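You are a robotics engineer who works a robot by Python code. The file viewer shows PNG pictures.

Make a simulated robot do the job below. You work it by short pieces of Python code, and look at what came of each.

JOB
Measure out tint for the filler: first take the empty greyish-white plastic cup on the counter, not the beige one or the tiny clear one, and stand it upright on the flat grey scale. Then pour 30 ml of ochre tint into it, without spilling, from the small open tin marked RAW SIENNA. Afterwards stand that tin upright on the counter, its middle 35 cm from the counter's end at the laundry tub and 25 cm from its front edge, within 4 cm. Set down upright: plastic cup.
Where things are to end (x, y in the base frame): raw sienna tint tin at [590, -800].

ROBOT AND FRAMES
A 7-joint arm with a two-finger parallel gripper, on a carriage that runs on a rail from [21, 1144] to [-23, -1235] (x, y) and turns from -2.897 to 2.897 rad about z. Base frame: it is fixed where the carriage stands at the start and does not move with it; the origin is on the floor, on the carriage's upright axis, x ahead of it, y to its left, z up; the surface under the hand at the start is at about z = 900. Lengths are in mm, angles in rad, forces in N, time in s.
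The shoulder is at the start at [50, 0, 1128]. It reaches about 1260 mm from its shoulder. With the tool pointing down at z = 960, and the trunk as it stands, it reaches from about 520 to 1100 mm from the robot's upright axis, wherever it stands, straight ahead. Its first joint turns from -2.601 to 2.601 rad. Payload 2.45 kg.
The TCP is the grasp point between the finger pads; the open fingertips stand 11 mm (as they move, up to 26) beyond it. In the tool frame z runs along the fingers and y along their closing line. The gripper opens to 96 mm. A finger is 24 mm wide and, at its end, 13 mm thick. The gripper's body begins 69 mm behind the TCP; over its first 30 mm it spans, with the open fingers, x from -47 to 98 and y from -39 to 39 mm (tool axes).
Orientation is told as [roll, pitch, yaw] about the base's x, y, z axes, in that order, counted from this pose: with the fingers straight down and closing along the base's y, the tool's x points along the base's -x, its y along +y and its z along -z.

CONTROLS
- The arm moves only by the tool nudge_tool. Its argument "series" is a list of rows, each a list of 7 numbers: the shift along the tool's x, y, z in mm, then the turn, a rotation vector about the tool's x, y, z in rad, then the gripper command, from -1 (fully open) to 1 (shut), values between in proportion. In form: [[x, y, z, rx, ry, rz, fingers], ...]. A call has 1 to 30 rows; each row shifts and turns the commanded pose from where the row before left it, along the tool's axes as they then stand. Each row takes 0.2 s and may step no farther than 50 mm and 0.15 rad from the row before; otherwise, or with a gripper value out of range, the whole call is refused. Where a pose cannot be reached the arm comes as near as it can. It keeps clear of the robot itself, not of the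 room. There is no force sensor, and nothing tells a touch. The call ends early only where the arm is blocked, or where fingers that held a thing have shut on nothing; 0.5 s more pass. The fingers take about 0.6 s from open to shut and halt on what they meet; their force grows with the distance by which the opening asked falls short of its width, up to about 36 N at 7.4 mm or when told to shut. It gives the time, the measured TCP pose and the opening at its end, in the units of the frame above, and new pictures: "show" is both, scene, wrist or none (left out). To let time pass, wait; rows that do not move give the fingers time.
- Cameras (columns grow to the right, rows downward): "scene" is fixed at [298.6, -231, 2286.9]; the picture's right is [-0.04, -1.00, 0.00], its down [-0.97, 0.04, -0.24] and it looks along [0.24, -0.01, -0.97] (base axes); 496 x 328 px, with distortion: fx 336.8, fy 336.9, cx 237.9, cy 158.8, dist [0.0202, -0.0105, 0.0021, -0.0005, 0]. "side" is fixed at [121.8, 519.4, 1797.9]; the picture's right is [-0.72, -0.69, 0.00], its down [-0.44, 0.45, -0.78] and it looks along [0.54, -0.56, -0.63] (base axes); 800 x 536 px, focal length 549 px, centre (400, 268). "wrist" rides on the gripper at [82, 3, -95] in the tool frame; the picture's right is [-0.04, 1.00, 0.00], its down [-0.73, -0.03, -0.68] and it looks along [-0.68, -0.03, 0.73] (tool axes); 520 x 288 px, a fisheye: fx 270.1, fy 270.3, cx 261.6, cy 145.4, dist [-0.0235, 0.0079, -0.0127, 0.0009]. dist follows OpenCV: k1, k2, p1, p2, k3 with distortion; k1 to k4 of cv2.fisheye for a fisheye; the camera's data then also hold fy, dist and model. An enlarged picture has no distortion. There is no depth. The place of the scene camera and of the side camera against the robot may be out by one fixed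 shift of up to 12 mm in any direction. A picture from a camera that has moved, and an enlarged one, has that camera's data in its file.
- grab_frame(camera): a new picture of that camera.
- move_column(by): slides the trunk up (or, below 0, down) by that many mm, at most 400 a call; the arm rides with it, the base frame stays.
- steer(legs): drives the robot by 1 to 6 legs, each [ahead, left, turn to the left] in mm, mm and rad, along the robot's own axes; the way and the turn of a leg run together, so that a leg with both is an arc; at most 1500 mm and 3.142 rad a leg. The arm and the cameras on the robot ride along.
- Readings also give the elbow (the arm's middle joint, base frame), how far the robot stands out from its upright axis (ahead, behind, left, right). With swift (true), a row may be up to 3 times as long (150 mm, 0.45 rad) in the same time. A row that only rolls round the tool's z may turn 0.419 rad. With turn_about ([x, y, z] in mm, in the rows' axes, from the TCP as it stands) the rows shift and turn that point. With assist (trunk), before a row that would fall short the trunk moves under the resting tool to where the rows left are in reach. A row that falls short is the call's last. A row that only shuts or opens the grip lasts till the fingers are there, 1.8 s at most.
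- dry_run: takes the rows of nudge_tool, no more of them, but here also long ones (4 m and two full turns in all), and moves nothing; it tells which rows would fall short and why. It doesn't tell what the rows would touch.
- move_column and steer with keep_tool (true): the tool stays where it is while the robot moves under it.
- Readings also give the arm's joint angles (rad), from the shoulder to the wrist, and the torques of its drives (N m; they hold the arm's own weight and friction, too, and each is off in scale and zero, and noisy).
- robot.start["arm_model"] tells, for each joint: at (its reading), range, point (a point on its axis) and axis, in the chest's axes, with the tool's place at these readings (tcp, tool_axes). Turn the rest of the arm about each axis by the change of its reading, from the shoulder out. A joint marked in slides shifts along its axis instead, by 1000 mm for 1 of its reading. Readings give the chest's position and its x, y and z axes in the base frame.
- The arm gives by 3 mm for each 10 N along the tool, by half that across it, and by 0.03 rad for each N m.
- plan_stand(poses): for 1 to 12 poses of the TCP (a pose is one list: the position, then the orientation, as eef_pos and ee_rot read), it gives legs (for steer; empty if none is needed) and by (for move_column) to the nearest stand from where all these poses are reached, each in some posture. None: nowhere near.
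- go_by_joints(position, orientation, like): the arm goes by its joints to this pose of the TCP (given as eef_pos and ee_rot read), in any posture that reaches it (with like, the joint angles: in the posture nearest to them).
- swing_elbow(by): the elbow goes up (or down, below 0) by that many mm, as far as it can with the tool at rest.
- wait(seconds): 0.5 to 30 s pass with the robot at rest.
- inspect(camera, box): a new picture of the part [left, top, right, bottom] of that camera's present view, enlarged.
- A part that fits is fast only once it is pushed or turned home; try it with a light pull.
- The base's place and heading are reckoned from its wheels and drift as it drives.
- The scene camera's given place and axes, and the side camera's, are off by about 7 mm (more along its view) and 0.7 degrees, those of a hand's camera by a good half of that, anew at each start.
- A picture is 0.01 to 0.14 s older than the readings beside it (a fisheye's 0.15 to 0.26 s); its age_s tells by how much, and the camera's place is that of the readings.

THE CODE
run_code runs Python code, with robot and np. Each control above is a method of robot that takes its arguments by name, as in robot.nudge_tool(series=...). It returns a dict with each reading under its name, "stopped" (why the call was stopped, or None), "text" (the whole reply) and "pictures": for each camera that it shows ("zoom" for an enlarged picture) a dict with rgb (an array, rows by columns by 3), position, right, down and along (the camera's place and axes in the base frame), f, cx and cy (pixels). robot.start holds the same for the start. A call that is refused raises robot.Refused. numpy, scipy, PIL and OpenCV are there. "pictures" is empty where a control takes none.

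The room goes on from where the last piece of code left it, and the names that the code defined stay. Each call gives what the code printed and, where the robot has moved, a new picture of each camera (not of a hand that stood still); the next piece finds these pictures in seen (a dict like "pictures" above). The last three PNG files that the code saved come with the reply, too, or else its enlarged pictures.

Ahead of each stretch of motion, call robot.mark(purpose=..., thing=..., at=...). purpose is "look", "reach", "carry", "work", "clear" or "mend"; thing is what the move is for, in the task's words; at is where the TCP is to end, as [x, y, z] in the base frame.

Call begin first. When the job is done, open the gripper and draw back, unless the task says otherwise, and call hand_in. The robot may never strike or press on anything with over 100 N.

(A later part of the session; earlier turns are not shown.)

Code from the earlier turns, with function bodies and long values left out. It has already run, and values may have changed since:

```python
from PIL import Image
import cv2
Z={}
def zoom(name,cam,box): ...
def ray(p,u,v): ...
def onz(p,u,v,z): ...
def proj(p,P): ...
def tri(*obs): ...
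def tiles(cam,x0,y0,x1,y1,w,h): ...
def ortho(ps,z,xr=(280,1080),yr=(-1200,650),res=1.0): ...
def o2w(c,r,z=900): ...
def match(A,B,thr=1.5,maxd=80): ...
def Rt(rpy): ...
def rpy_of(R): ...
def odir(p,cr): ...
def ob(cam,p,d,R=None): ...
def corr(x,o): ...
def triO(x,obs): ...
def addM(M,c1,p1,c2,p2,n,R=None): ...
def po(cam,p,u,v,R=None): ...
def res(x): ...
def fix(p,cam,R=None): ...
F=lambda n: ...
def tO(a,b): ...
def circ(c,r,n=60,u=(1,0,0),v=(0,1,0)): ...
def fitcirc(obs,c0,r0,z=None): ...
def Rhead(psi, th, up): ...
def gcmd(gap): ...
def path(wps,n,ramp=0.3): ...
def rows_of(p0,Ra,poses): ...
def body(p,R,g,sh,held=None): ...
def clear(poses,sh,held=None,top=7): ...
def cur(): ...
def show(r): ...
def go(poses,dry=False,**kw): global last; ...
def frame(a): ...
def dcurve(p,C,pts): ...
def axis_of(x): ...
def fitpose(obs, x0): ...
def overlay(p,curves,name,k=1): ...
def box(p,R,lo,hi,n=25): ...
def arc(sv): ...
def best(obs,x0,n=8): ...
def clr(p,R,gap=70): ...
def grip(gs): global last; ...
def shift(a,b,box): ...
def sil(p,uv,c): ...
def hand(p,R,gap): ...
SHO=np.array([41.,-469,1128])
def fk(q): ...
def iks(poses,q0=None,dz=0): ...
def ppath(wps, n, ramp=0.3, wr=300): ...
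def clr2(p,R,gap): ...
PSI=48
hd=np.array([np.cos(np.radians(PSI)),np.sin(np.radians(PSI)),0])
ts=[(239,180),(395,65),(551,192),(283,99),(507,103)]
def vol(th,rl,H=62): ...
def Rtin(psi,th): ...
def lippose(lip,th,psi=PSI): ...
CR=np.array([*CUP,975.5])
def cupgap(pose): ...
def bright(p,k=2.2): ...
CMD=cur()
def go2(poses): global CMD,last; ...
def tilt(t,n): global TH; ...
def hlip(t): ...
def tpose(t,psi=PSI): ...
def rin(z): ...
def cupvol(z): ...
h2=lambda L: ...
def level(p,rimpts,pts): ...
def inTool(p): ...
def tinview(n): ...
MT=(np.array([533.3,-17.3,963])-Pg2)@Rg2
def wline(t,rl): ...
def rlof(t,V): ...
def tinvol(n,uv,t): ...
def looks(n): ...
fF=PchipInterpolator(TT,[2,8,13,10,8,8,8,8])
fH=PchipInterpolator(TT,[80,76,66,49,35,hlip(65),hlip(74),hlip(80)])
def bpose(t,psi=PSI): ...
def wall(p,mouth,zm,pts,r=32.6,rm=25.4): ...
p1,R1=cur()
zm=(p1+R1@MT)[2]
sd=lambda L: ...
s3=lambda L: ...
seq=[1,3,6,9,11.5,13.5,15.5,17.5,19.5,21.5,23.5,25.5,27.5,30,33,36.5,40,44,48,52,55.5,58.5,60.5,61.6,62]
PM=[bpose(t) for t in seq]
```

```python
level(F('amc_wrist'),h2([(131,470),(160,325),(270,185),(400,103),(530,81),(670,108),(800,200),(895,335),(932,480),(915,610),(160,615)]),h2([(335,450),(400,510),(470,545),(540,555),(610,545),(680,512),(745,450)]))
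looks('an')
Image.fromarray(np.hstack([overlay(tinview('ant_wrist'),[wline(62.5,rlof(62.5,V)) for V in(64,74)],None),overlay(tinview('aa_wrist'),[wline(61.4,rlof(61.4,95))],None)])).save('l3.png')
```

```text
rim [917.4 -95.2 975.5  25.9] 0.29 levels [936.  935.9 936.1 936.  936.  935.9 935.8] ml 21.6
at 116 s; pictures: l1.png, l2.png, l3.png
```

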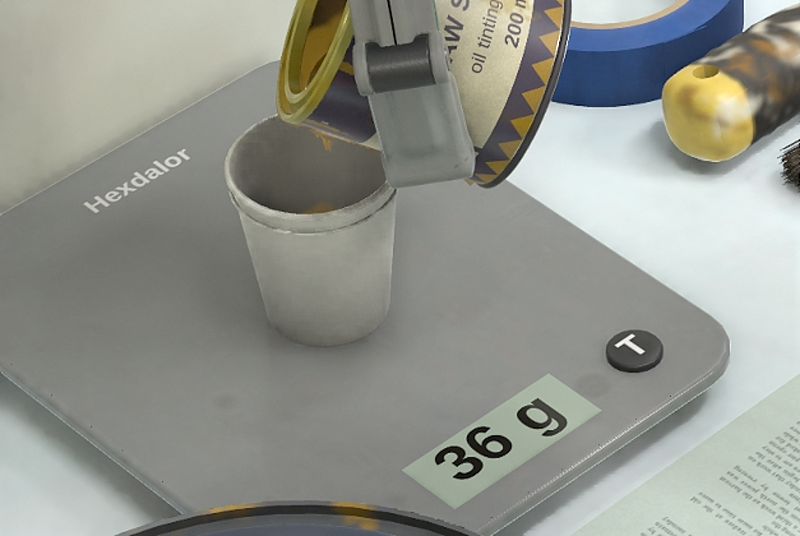

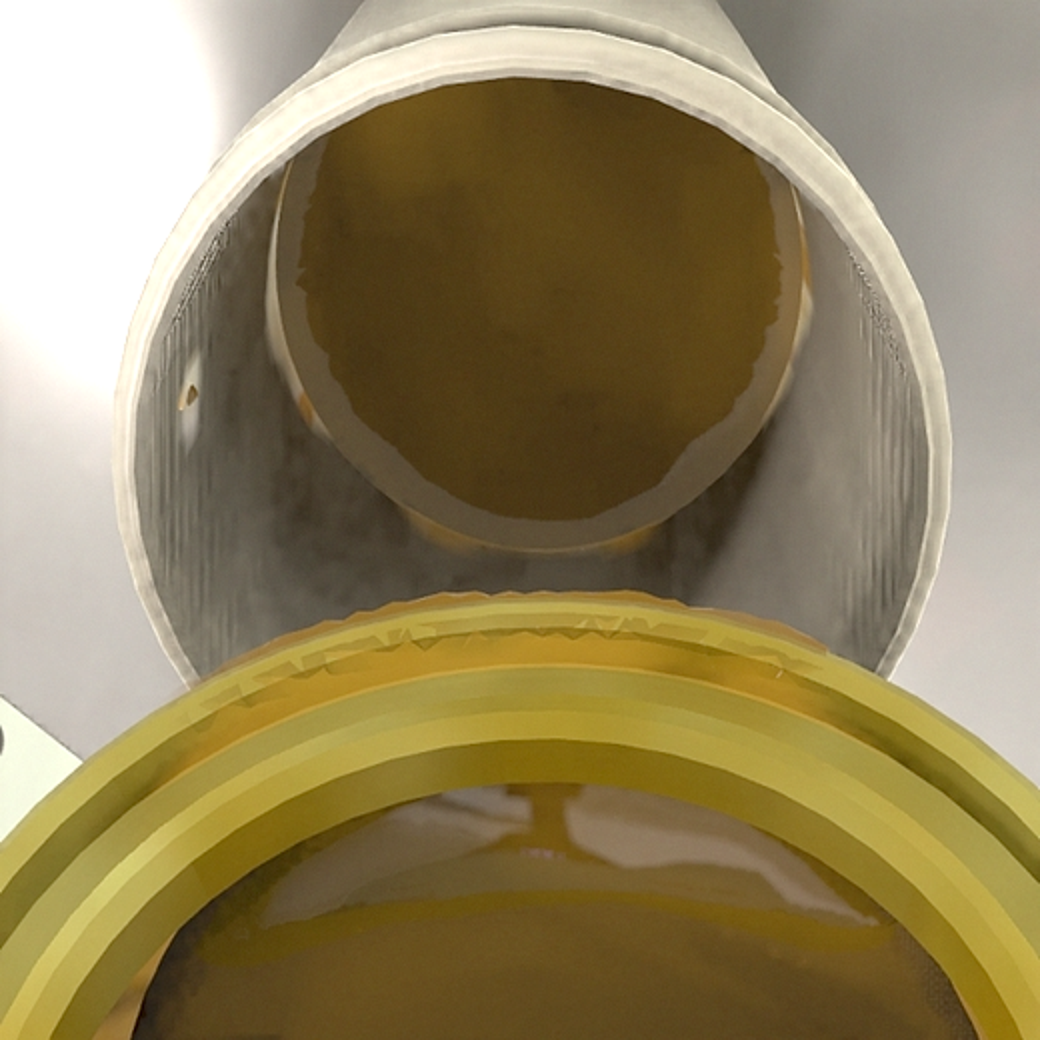

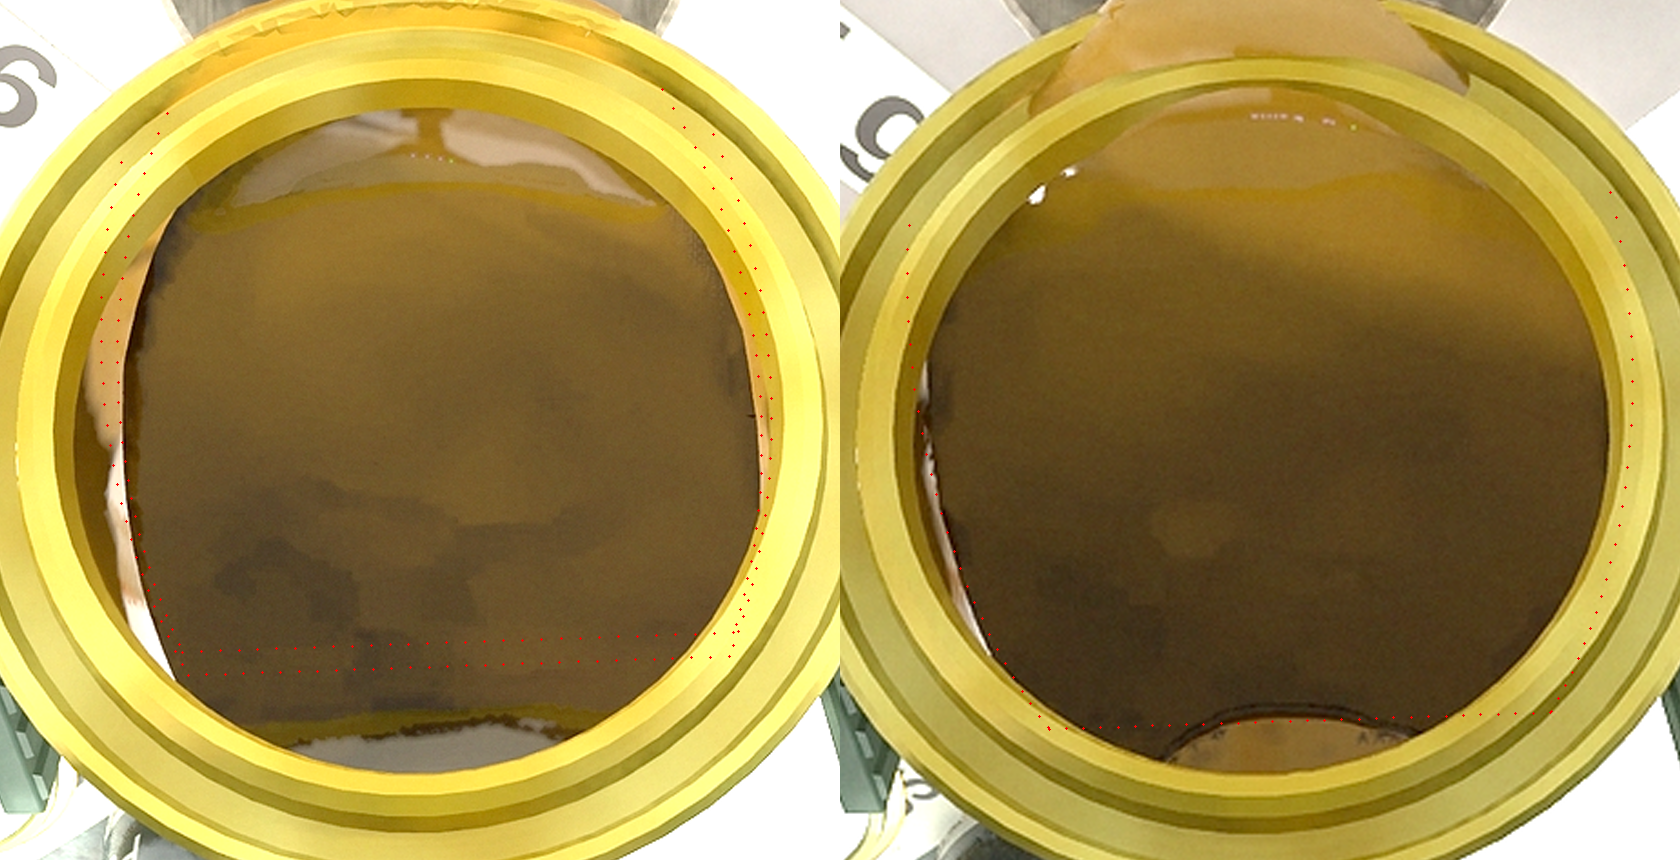

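```python
seq=[62.5,63.8,65.5,67.3,69,70.5,71.8,72.9,73.7,74]
robot.mark(purpose='work',thing='raw sienna tint tin',at=bpose(74)[0].tolist())
go2([bpose(t) for t in seq]);TH=74
last=robot.wait(seconds=2.5);show(last)
looks('ao')
```

```text
{'stopped': None, 'time': 118.4, 'eef_pos': [900.5, -117.1, 1020.9], 'ee_rot': [-0.004, -0.325, -2.307], 'finger_gap': 67.0, 'joint angles': [-0.414, 1.67, 0.269, 0.269, -0.138, -1.967, 2.69], 'joint torques': [0.15, 34.67, 5.85, 3.52, -0.21, -0.51, 0.13], 'chest position': [-9.2, -467.9, 1127.3], 'robot x, y, heading': [-8.6, -469.0, -0.002]}
{'stopped': None, 'time': 120.9, 'eef_pos': [900.7, -117.5, 1020.9], 'ee_rot': [-0.004, -0.327, -2.307], 'finger_gap': 67.0, 'joint angles': [-0.414, 1.67, 0.269, 0.269, -0.14, -1.969, 2.69], 'joint torques': [2.13, 34.34, 6.17, 2.74, -0.17, -0.29, 0.06], 'chest position': [-9.3, -468.0, 1127.3], 'robot x, y, heading': [-8.6, -469.0, -0.002]}
at 121 s; pictures: scene, wrist, side, l1.png, l2.png, l3.png
```

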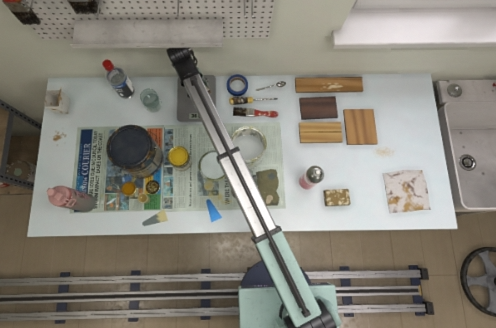

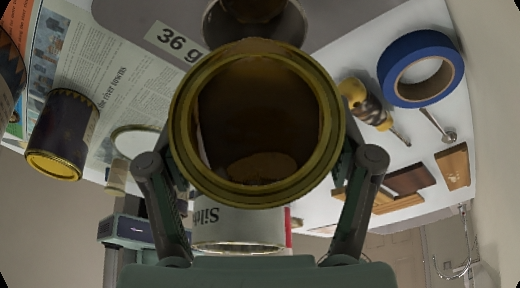

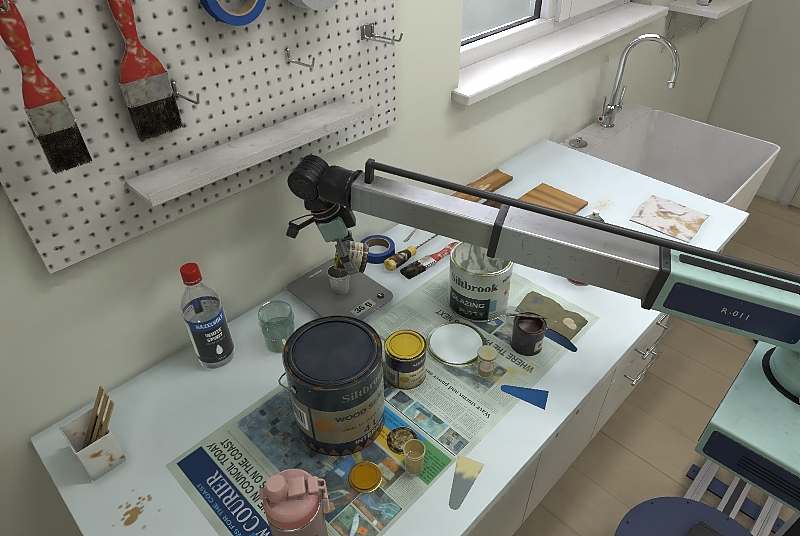

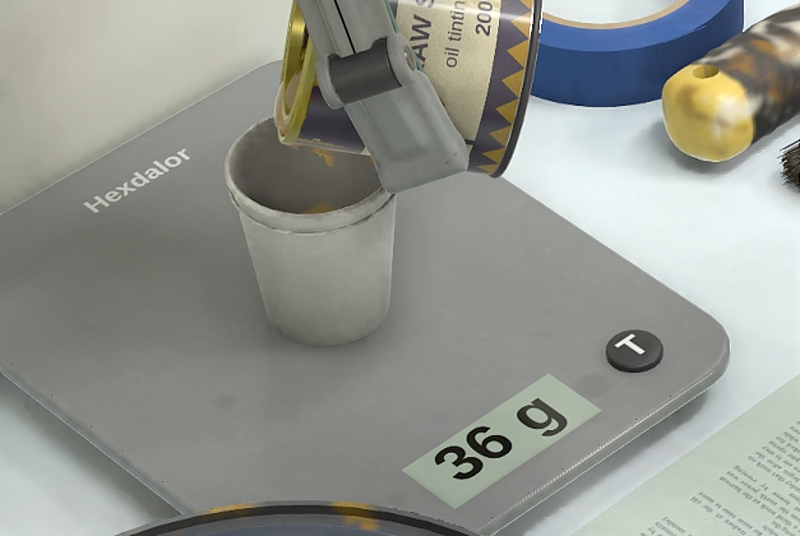

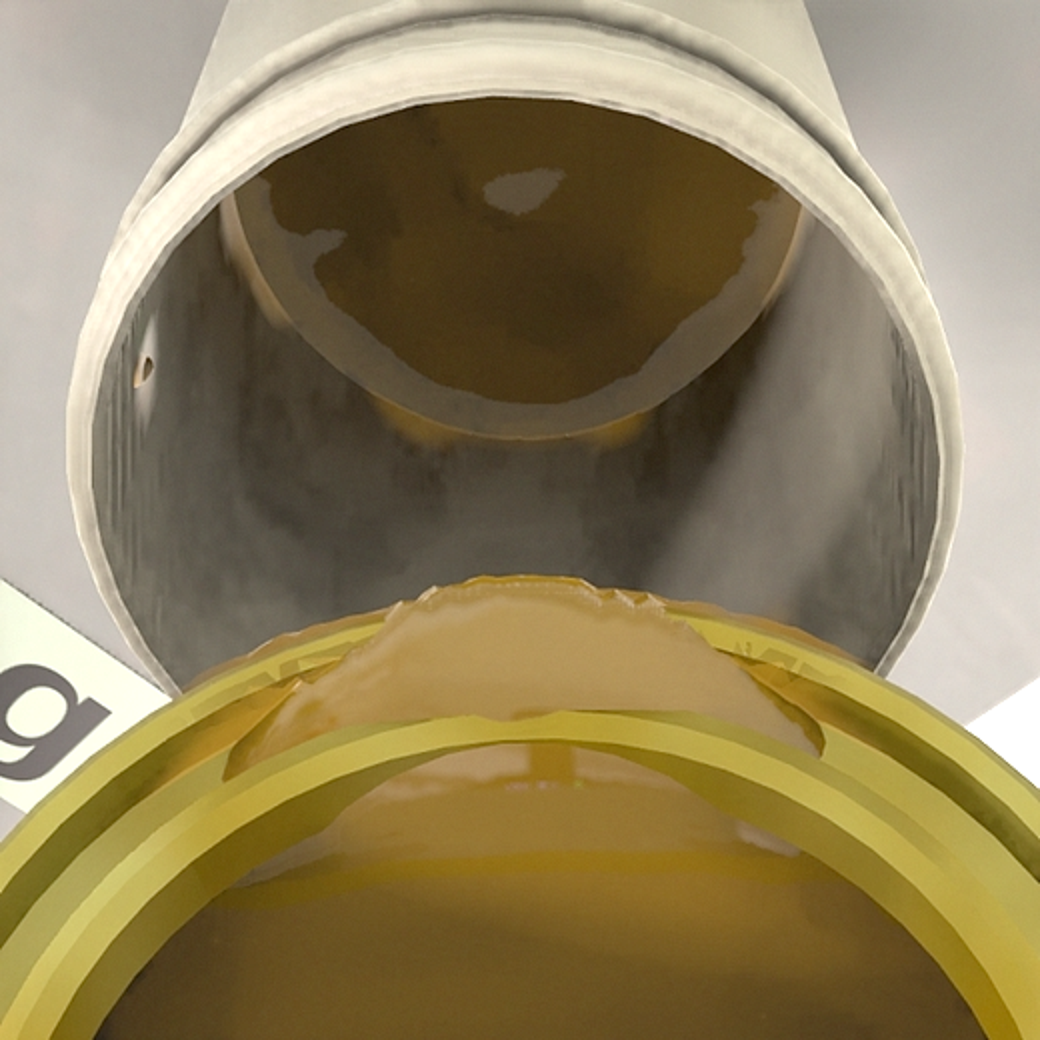

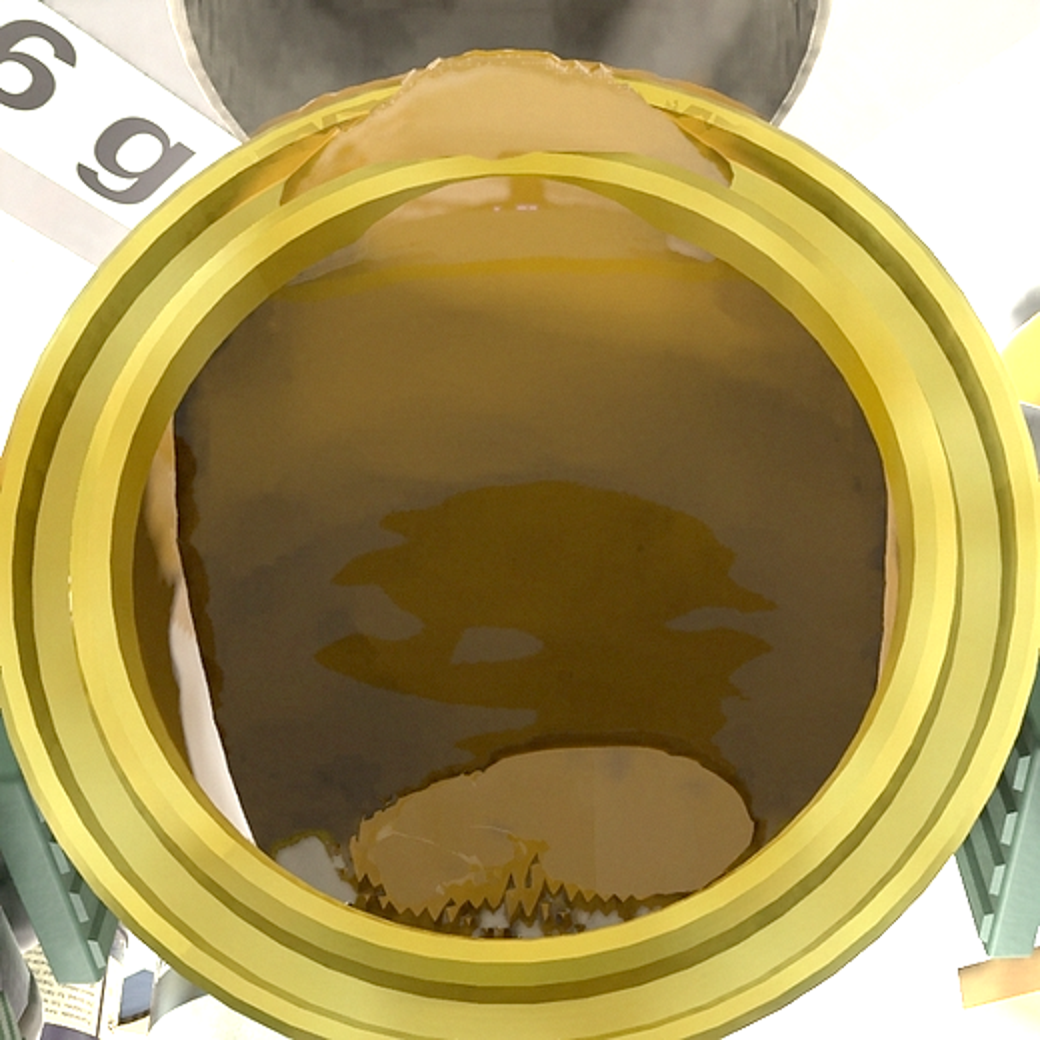

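```python
def bpose(t,psi=PSI):
    h=np.array([np.cos(np.radians(psi)),np.sin(np.radians(psi)),0]);return lippose(CR+float(fF(t))*h+[0,0,float(fH(t))+1],t,psi)
uu=(1-np.cos(np.pi*np.arange(1,9)/8))/2
PM=[bpose(74+2*a,48+17*a) for a in uu]
print(iks(PM+[bpose(78.3,65)])[:,4:].round(3).tolist(),[cupgap(q) for q in PM]);clear(PM,SHO,top=4)
robot.mark(purpose='work',thing='raw sienna tint tin',at=PM[-1][0].tolist())
go2(PM);TH=76
looks('ap')
```

```text
[[-0.144, -1.969, 2.678], [-0.155, -1.968, 2.645], [-0.172, -1.965, 2.595], [-0.193, -1.96, 2.537], [-0.213, -1.954, 2.479], [-0.23, -1.948, 2.43], [-0.241, -1.944, 2.397], [-0.245, -1.942, 2.386], [-0.273, -1.969, 2.382]] [np.float64(8.9), np.float64(8.9), np.float64(8.9), np.float64(8.9), np.float64(8.9), np.float64(8.9), np.float64(8.9), np.float64(8.9)]
[('wall', (24, 'wrist', 0)), ('shelf', (26, 'wrist', 1)), ('glass', (97, 'cam', 7)), ('putty', (102, 'arm', 0))] ext 999 999
{'stopped': None, 'time': 122.9, 'eef_pos': [910.0, -120.9, 1023.9], 'ee_rot': [0.0, -0.366, -2.014], 'finger_gap': 67.0, 'joint angles': [-0.429, 1.669, 0.269, 0.269, -0.25, -1.944, 2.386], 'joint torques': [0.58, 34.24, 4.65, 2.23, -0.48, -0.4, 0.06], 'chest position': [-9.3, -467.9, 1127.3], 'robot x, y, heading': [-8.6, -469.0, -0.002]}
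at 123 s; pictures: scene, wrist, side, l1.png, l2.png, l3.png
```

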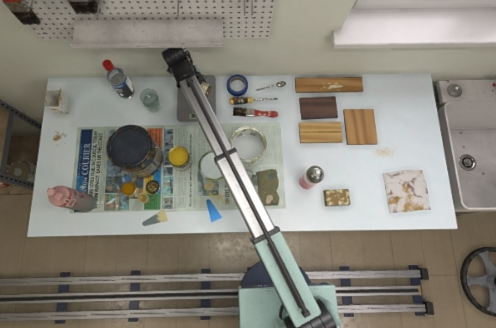

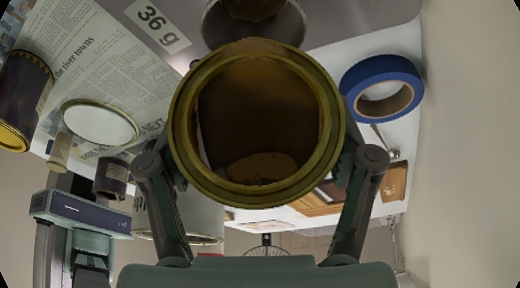

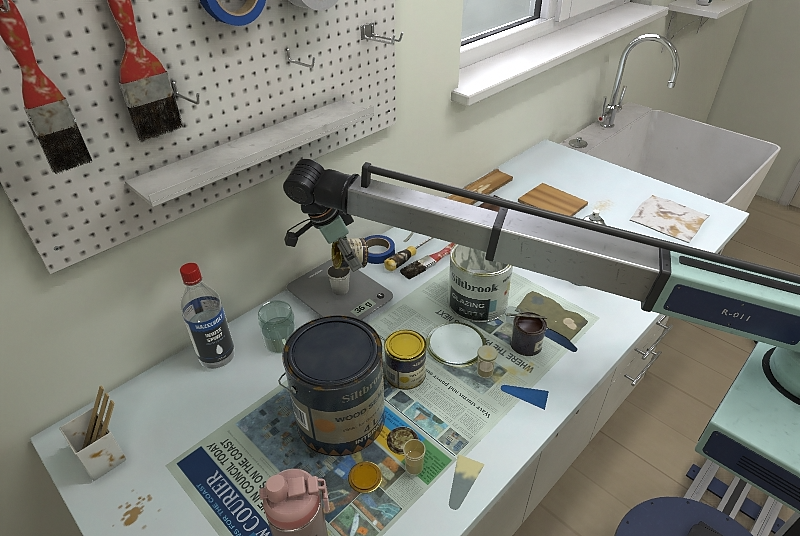

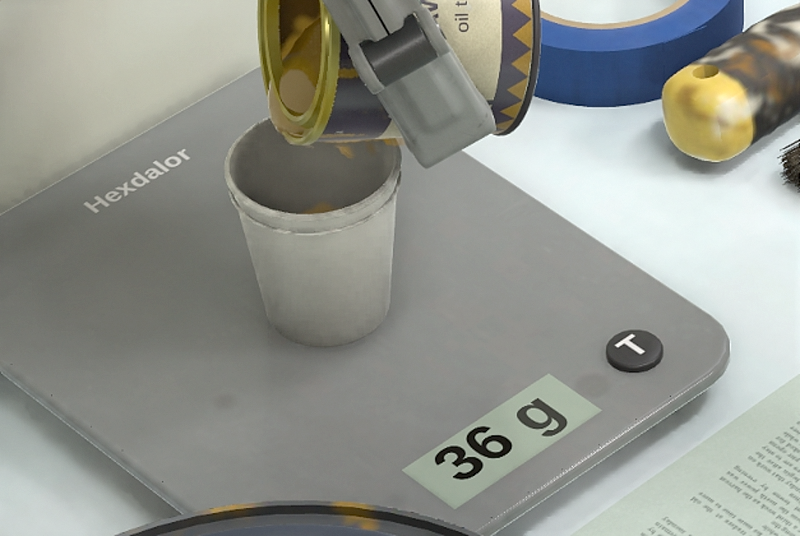

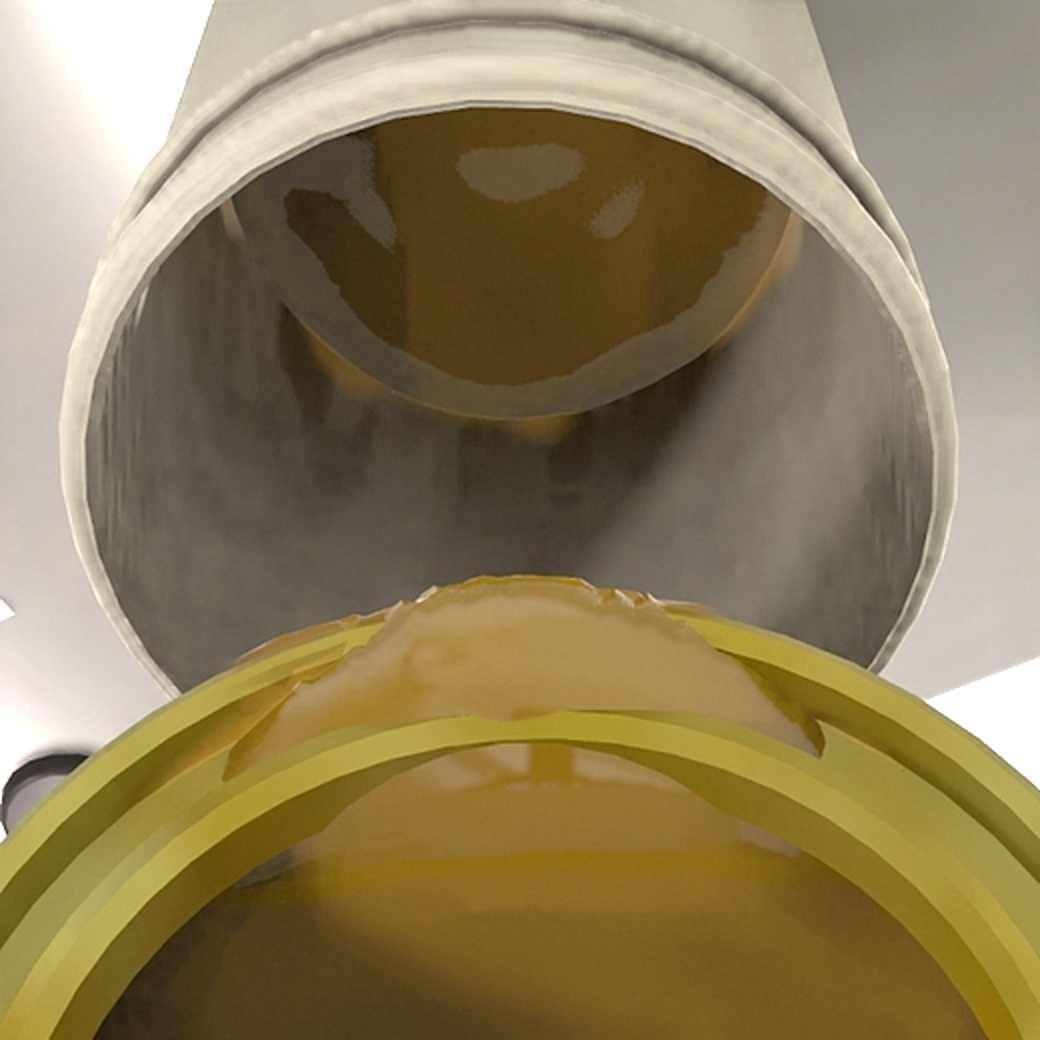

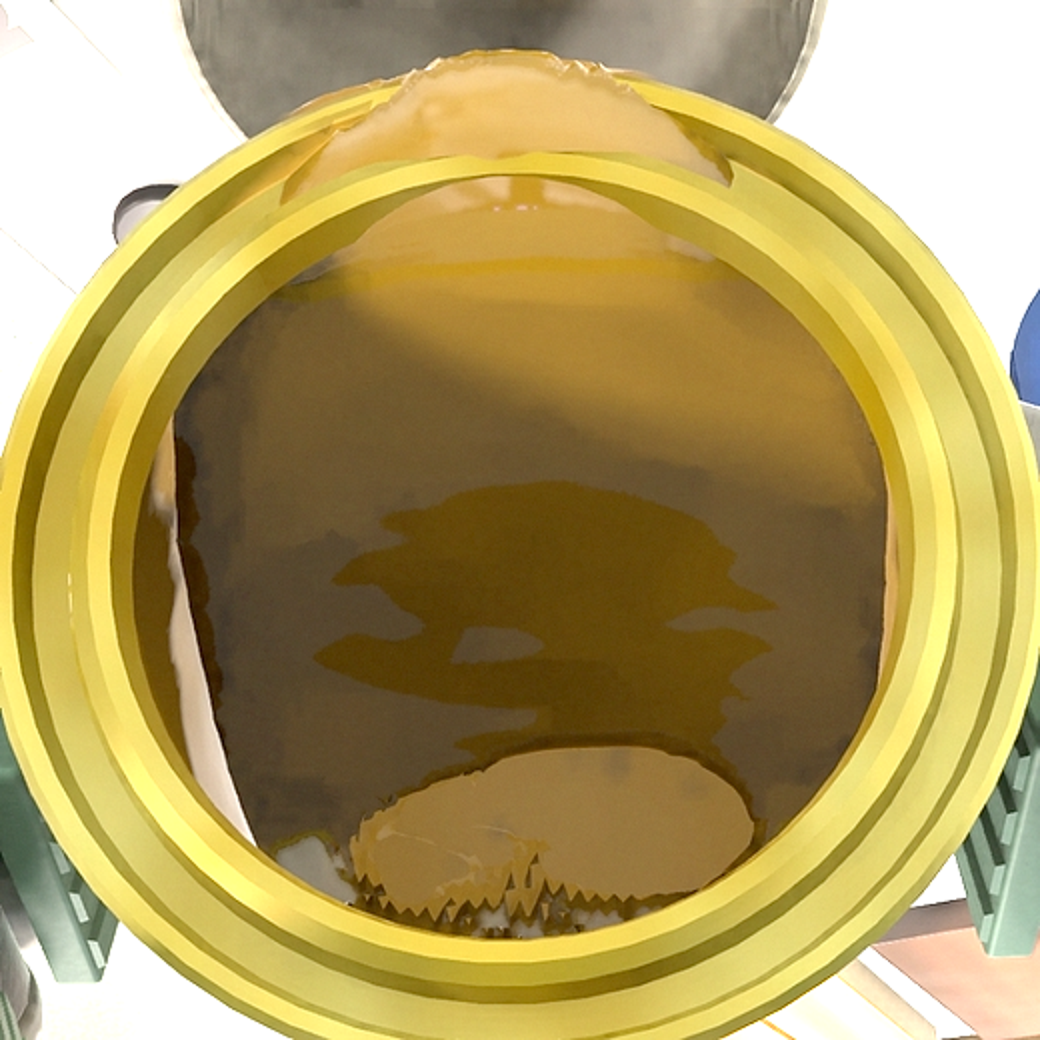

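```python
robot.mark(purpose='work',thing='raw sienna tint tin',at=bpose(78,65)[0].tolist())
go2([bpose(t,65) for t in(76.6,77.5,78)]);TH=78
last=robot.wait(seconds=1.5);show(last)
looks('aq')
```

```text
{'stopped': None, 'time': 123.6, 'eef_pos': [911.3, -119.6, 1023.2], 'ee_rot': [-0.006, -0.394, -2.011], 'finger_gap': 67.0, 'joint angles': [-0.433, 1.667, 0.272, 0.272, -0.265, -1.963, 2.382], 'joint torques': [1.72, 34.81, 6.15, 2.11, -0.46, -0.35, 0.14], 'chest position': [-9.3, -467.9, 1127.3], 'robot x, y, heading': [-8.6, -469.0, -0.002]}
{'stopped': None, 'time': 125.1, 'eef_pos': [911.2, -119.8, 1023.1], 'ee_rot': [-0.005, -0.394, -2.012], 'finger_gap': 67.0, 'joint angles': [-0.433, 1.665, 0.272, 0.272, -0.265, -1.965, 2.382], 'joint torques': [2.46, 35.35, 5.53, 3.47, -0.22, -0.38, 0.11], 'chest position': [-9.3, -468.0, 1127.3], 'robot x, y, heading': [-8.6, -469.0, -0.002]}
at 125 s; pictures: scene, wrist, side, l1.png, l2.png, l3.png
```

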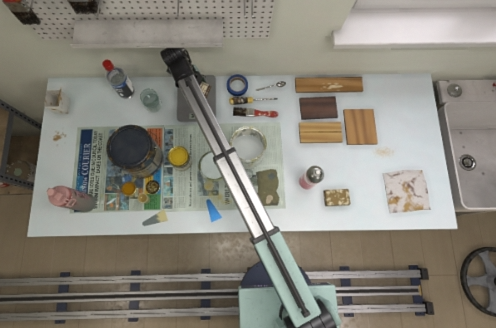

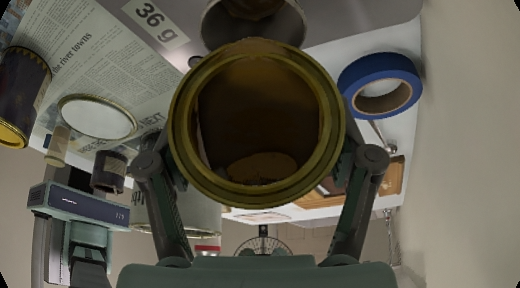

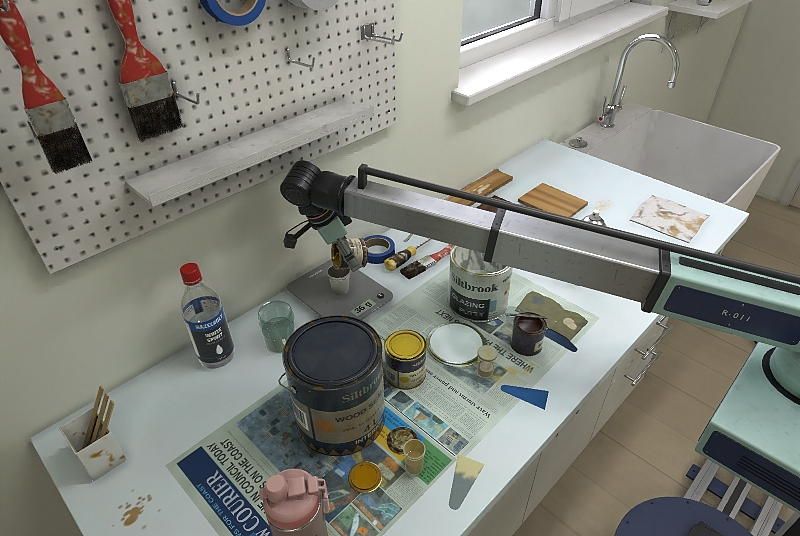

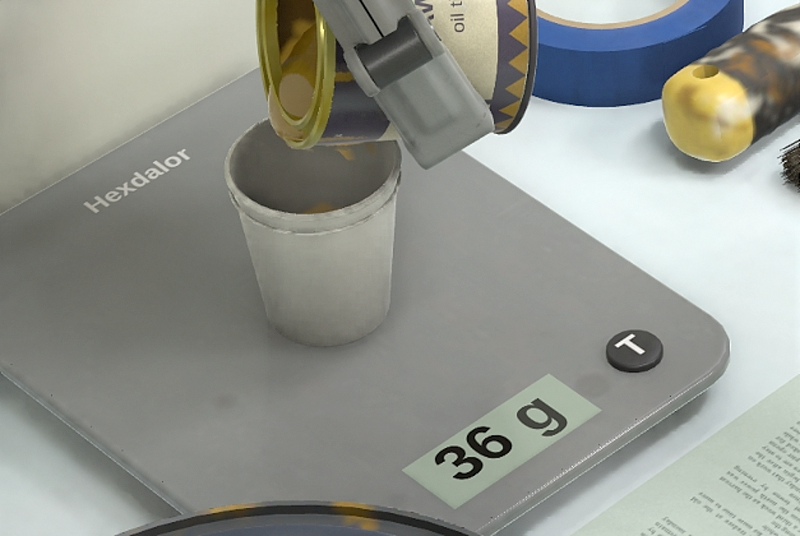

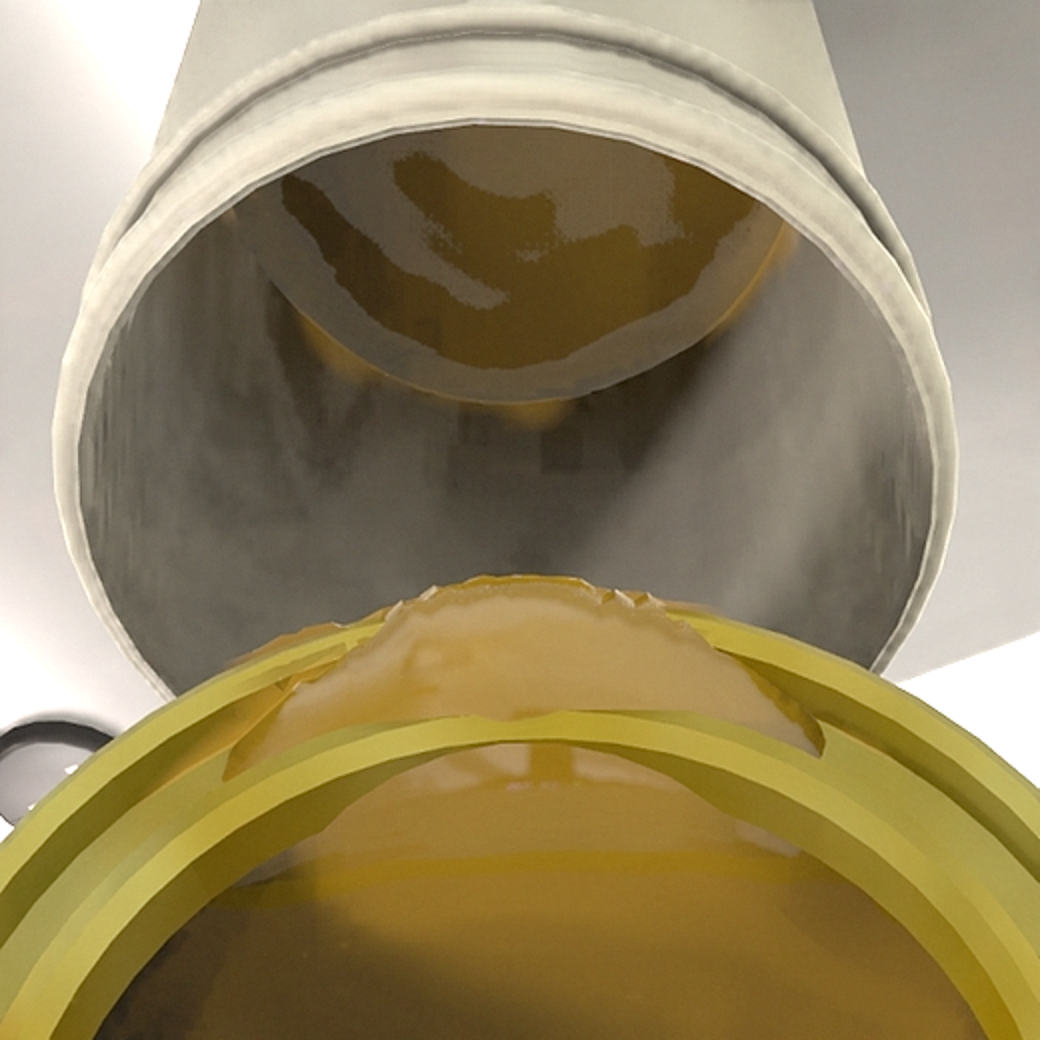

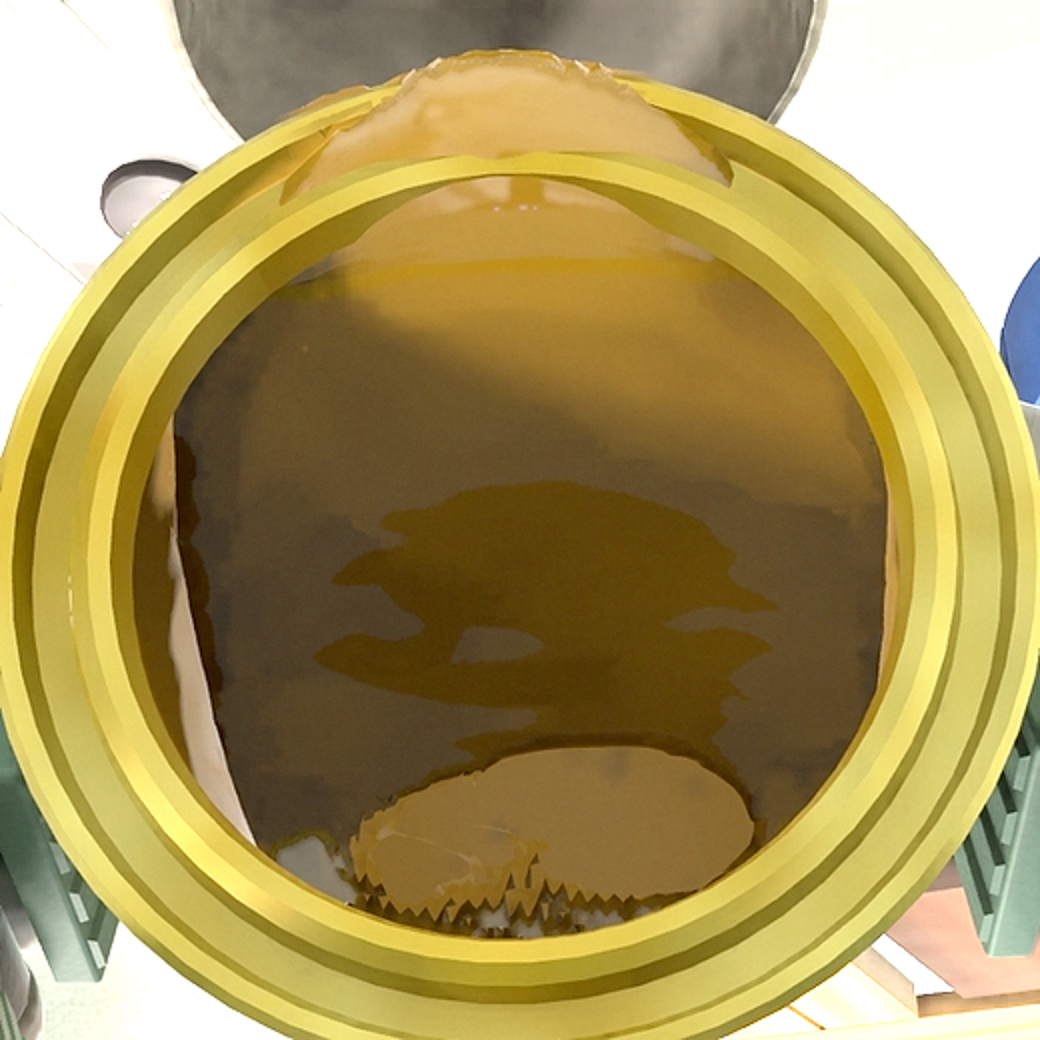

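```python
def tongue(p):
    I=p['rgb'][240:284,215:310].astype(float);return int((((I[...,0]-I[...,2])/(I[...,0]+1))>0.33).sum())
print([tongue(Z[n]) for n in('aic_wrist','apc_wrist','aqc_wrist')])
robot.mark(purpose='work',thing='raw sienna tint tin',at=bpose(79,65)[0].tolist())
ran=False
for t in(78.9,79.7,80.5):
    go2([bpose(t,65)]*3);TH=t
    k=tongue(robot.inspect(camera='wrist',box=[195,0,315,70])['pictures']['zoom']);print(t,k)
    if k>150:
        ran=True;go2([bpose((t+76)/2,65),bpose(76,65)]);TH=76;break
looks('ar')
```

```text
[4107, 1428, 266]
{'stopped': None, 'time': 125.8, 'eef_pos': [911.4, -119.6, 1022.2], 'ee_rot': [-0.007, -0.414, -2.009], 'finger_gap': 67.0, 'joint angles': [-0.436, 1.663, 0.274, 0.274, -0.279, -1.981, 2.379], 'joint torques': [1.11, 34.33, 4.9, 2.42, -0.43, -0.47, 0.21], 'chest position': [-9.3, -468.0, 1127.3], 'robot x, y, heading': [-8.6, -469.0, -0.002]}
78.9 191
{'stopped': None, 'time': 126.7, 'eef_pos': [909.8, -120.5, 1022.5], 'ee_rot': [-0.008, -0.367, -2.012], 'finger_gap': 67.0, 'joint angles': [-0.429, 1.669, 0.269, 0.269, -0.246, -1.948, 2.384], 'joint torques': [1.74, 35.3, 5.87, 2.06, -0.21, -0.2, 0.07], 'chest position': [-9.3, -468.0, 1127.3], 'robot x, y, heading': [-8.6, -469.0, -0.002]}
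at 127 s; pictures: scene, wrist, side, l1.png, l2.png, l3.png
```

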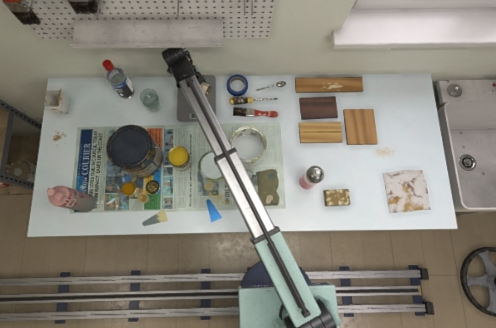

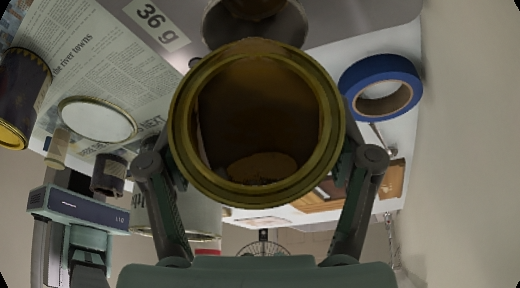

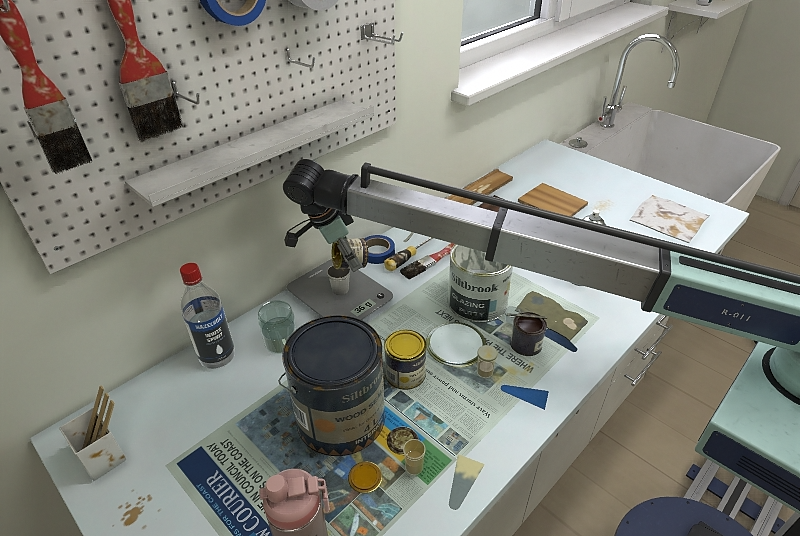

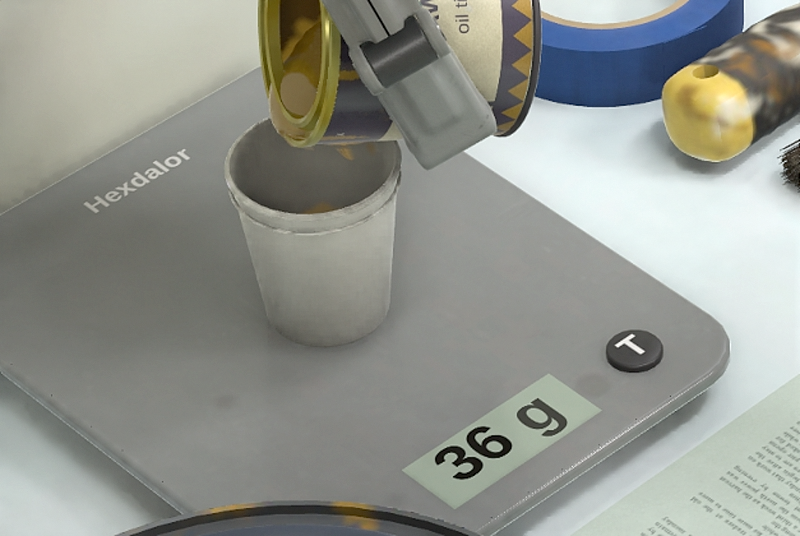

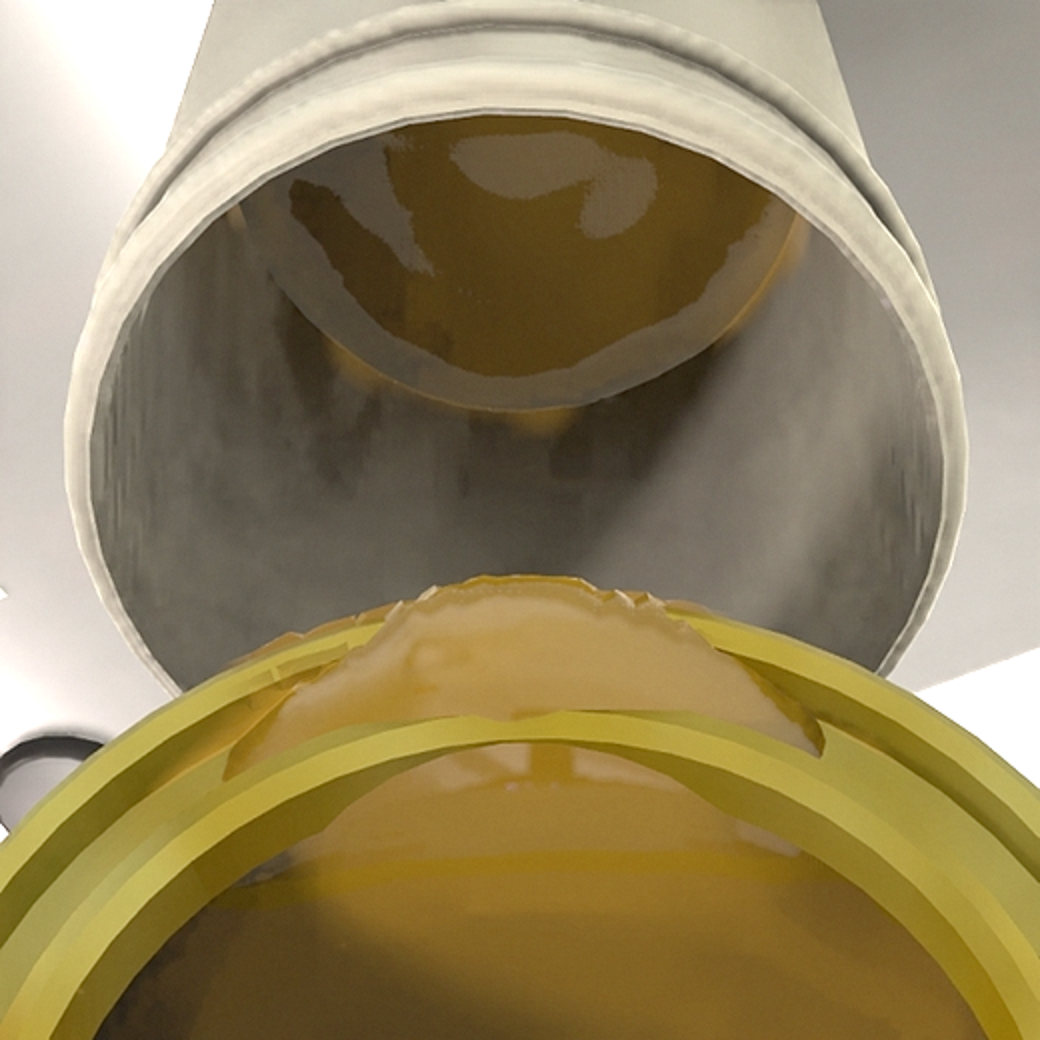

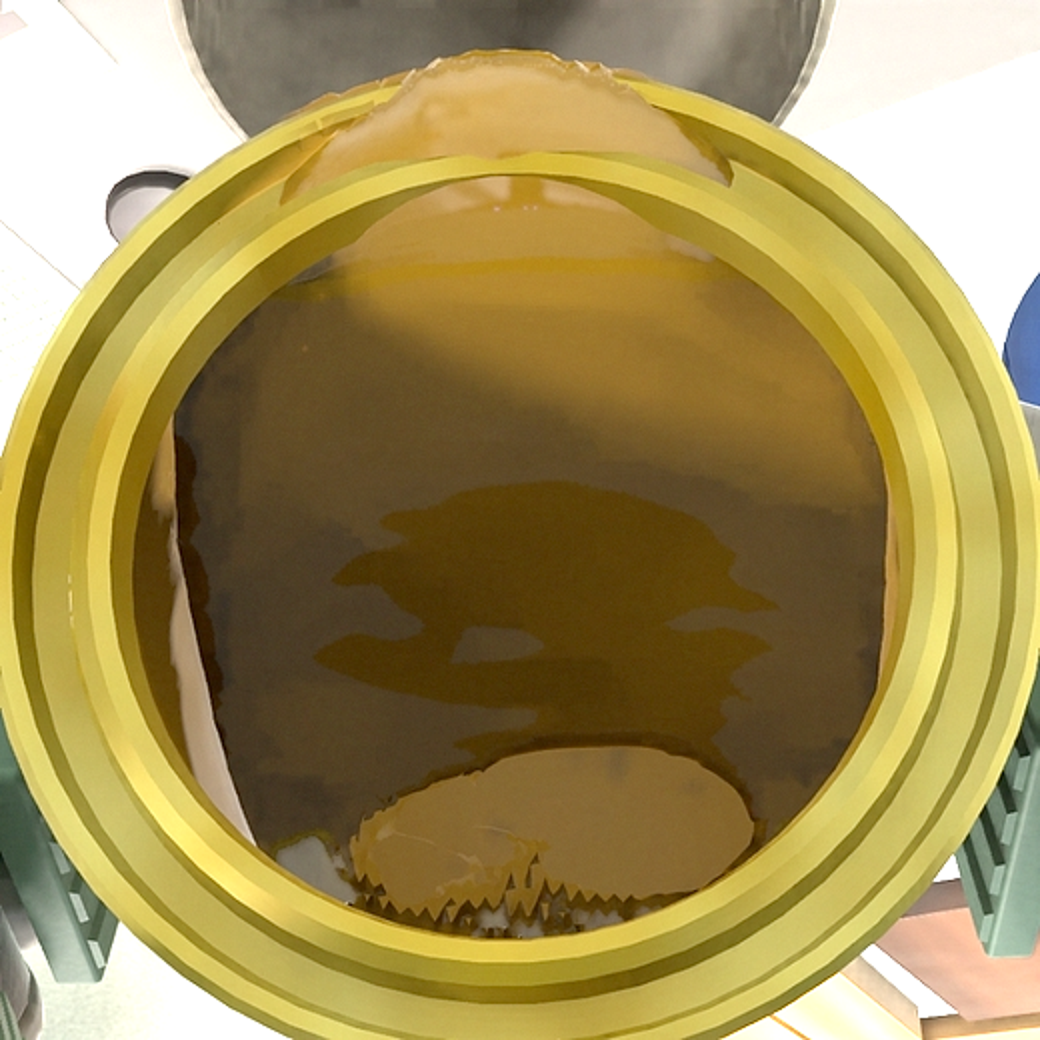

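```python
def tongue(p):
    I=cv2.GaussianBlur(p['rgb'].astype(np.float32),(0,0),1.2);d=I[...,0]-I[...,2];ref=np.median(d[310:345,215:310])
    return int((d[240:285,215:310]>0.55*ref).sum())
print([tongue(Z[n]) for n in('ae_wrist','aic_wrist','aoc_wrist','apc_wrist','aqc_wrist','arc_wrist')])
print(iks([bpose(t,76) for t in(80,82,84,85)])[:,2:].round(3));print([cupgap(bpose(t,76)) for t in(80,82,84,85)]);clear([bpose(85,76)],SHO,top=4)
```

```text
[4009, 3956, 0, 0, 0, 0]
[[ 0.271  0.271 -0.348 -1.931  2.191]
 [ 0.274  0.274 -0.376 -1.95   2.188]
 [ 0.276  0.276 -0.405 -1.969  2.184]
 [ 0.277  0.277 -0.419 -1.978  2.182]]
[np.float64(9.0), np.float64(9.0), np.float64(9.0), np.float64(9.1)]
[('wall', (31, 'wrist', 0)), ('shelf', (43, 'wrist', 0)), ('glass', (72, 'cam', 0)), ('putty', (101, 'arm', 0))] ext 1014 1014
at 127 s; pictures: none, as the robot has not moved
```

```python
def disp(p):
    I=ortho([fix(p,'side')],916.9,xr=(828,849),yr=(-118,-64),res=0.25);return cv2.GaussianBlur(cv2.cvtColor(I,cv2.COLOR_RGB2GRAY).astype(np.float32),(0,0),1)
REF=disp(Z['ar_side'])
def same(p):
    I=disp(p);return [round(float(np.corrcoef(I[8:76,a:b].ravel(),REF[8:76,a:b].ravel())[0,1]),2) for a,b in((22,70),(70,118))]
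ns=('aq_side','ao_side','ak_side','ai_side','ae_side','ad_side','ab_side')
print([same(Z[n]) for n in ns])
Image.fromarray(np.vstack([disp(Z[n]) for n in ns]).astype(np.uint8)).save('l1.png')
```

```text
[[1.0, 1.0], [1.0, 1.0], [1.0, 1.0], [1.0, 0.62], [1.0, 0.15], [0.66, 0.34], [0.34, 0.17]]
at 127 s; pictures: l1.png
```

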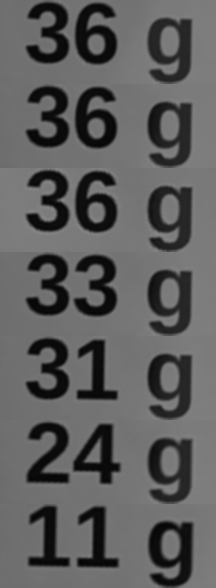

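```python
sidepic=lambda:robot.inspect(camera='side',box=[315,250,385,320])['pictures']['zoom']
def go3(poses):
    global last,CMD
    last=robot.nudge_tool(series=rows_of(*CMD,poses));CMD=poses[-1][:2]
robot.mark(purpose='work',thing='raw sienna tint tin',at=bpose(81,76)[0].tolist())
LOG=[];ran=False
for t in(80,81,82,83,84,85):
    if t==80: go3([bpose(76+4*a,65+11*a) for a in(1-np.cos(np.pi*np.arange(1,6)/5))/2])
    else: go3([bpose(t,76)]*2)
    TH=t;k=tongue(robot.inspect(camera='wrist',box=[195,0,315,70])['pictures']['zoom']);sp=sidepic();sm=same(sp);LOG.append(sp);print(last['time'],t,k,sm)
    if k>200 or min(sm)<0.93: ran=True;break
if ran:
    for i in range(10):
        if sm[0]<0.85:
            go3([bpose(TH-d,76) for d in(5,10,13,14)]);TH-=14;break
        if i==0: TH-=1.5
        go3([bpose(TH,76)]);sp=sidepic();sm=same(sp);LOG.append(sp);print(last['time'],TH,sm)
show(last);looks('as')
Image.fromarray(np.vstack([disp(p) for p in LOG]).astype(np.uint8)).save('l3.png')
```

```text
128.0 80 476 [1.0, 1.0]
128.6 78.5 [1.0, 1.0]
128.9 78.5 [1.0, 0.67]
129.2 78.5 [1.0, 0.67]
129.5 78.5 [1.0, 0.67]
129.8 78.5 [0.28, 0.35]
{'stopped': None, 'time': 131.0, 'eef_pos': [913.7, -128.0, 1023.5], 'ee_rot': [-0.009, -0.163, -1.818], 'finger_gap': 67.0, 'joint angles': [-0.398, 1.686, 0.253, 0.253, -0.127, -1.789, 2.197], 'joint torques': [1.91, 34.17, 5.79, 3.68, -0.2, 0.16, 0.14], 'chest position': [-9.3, -468.1, 1127.3], 'robot x, y, heading': [-8.6, -469.0, -0.002]}
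at 131 s; pictures: scene, wrist, side, l1.png, l2.png, l3.png
```

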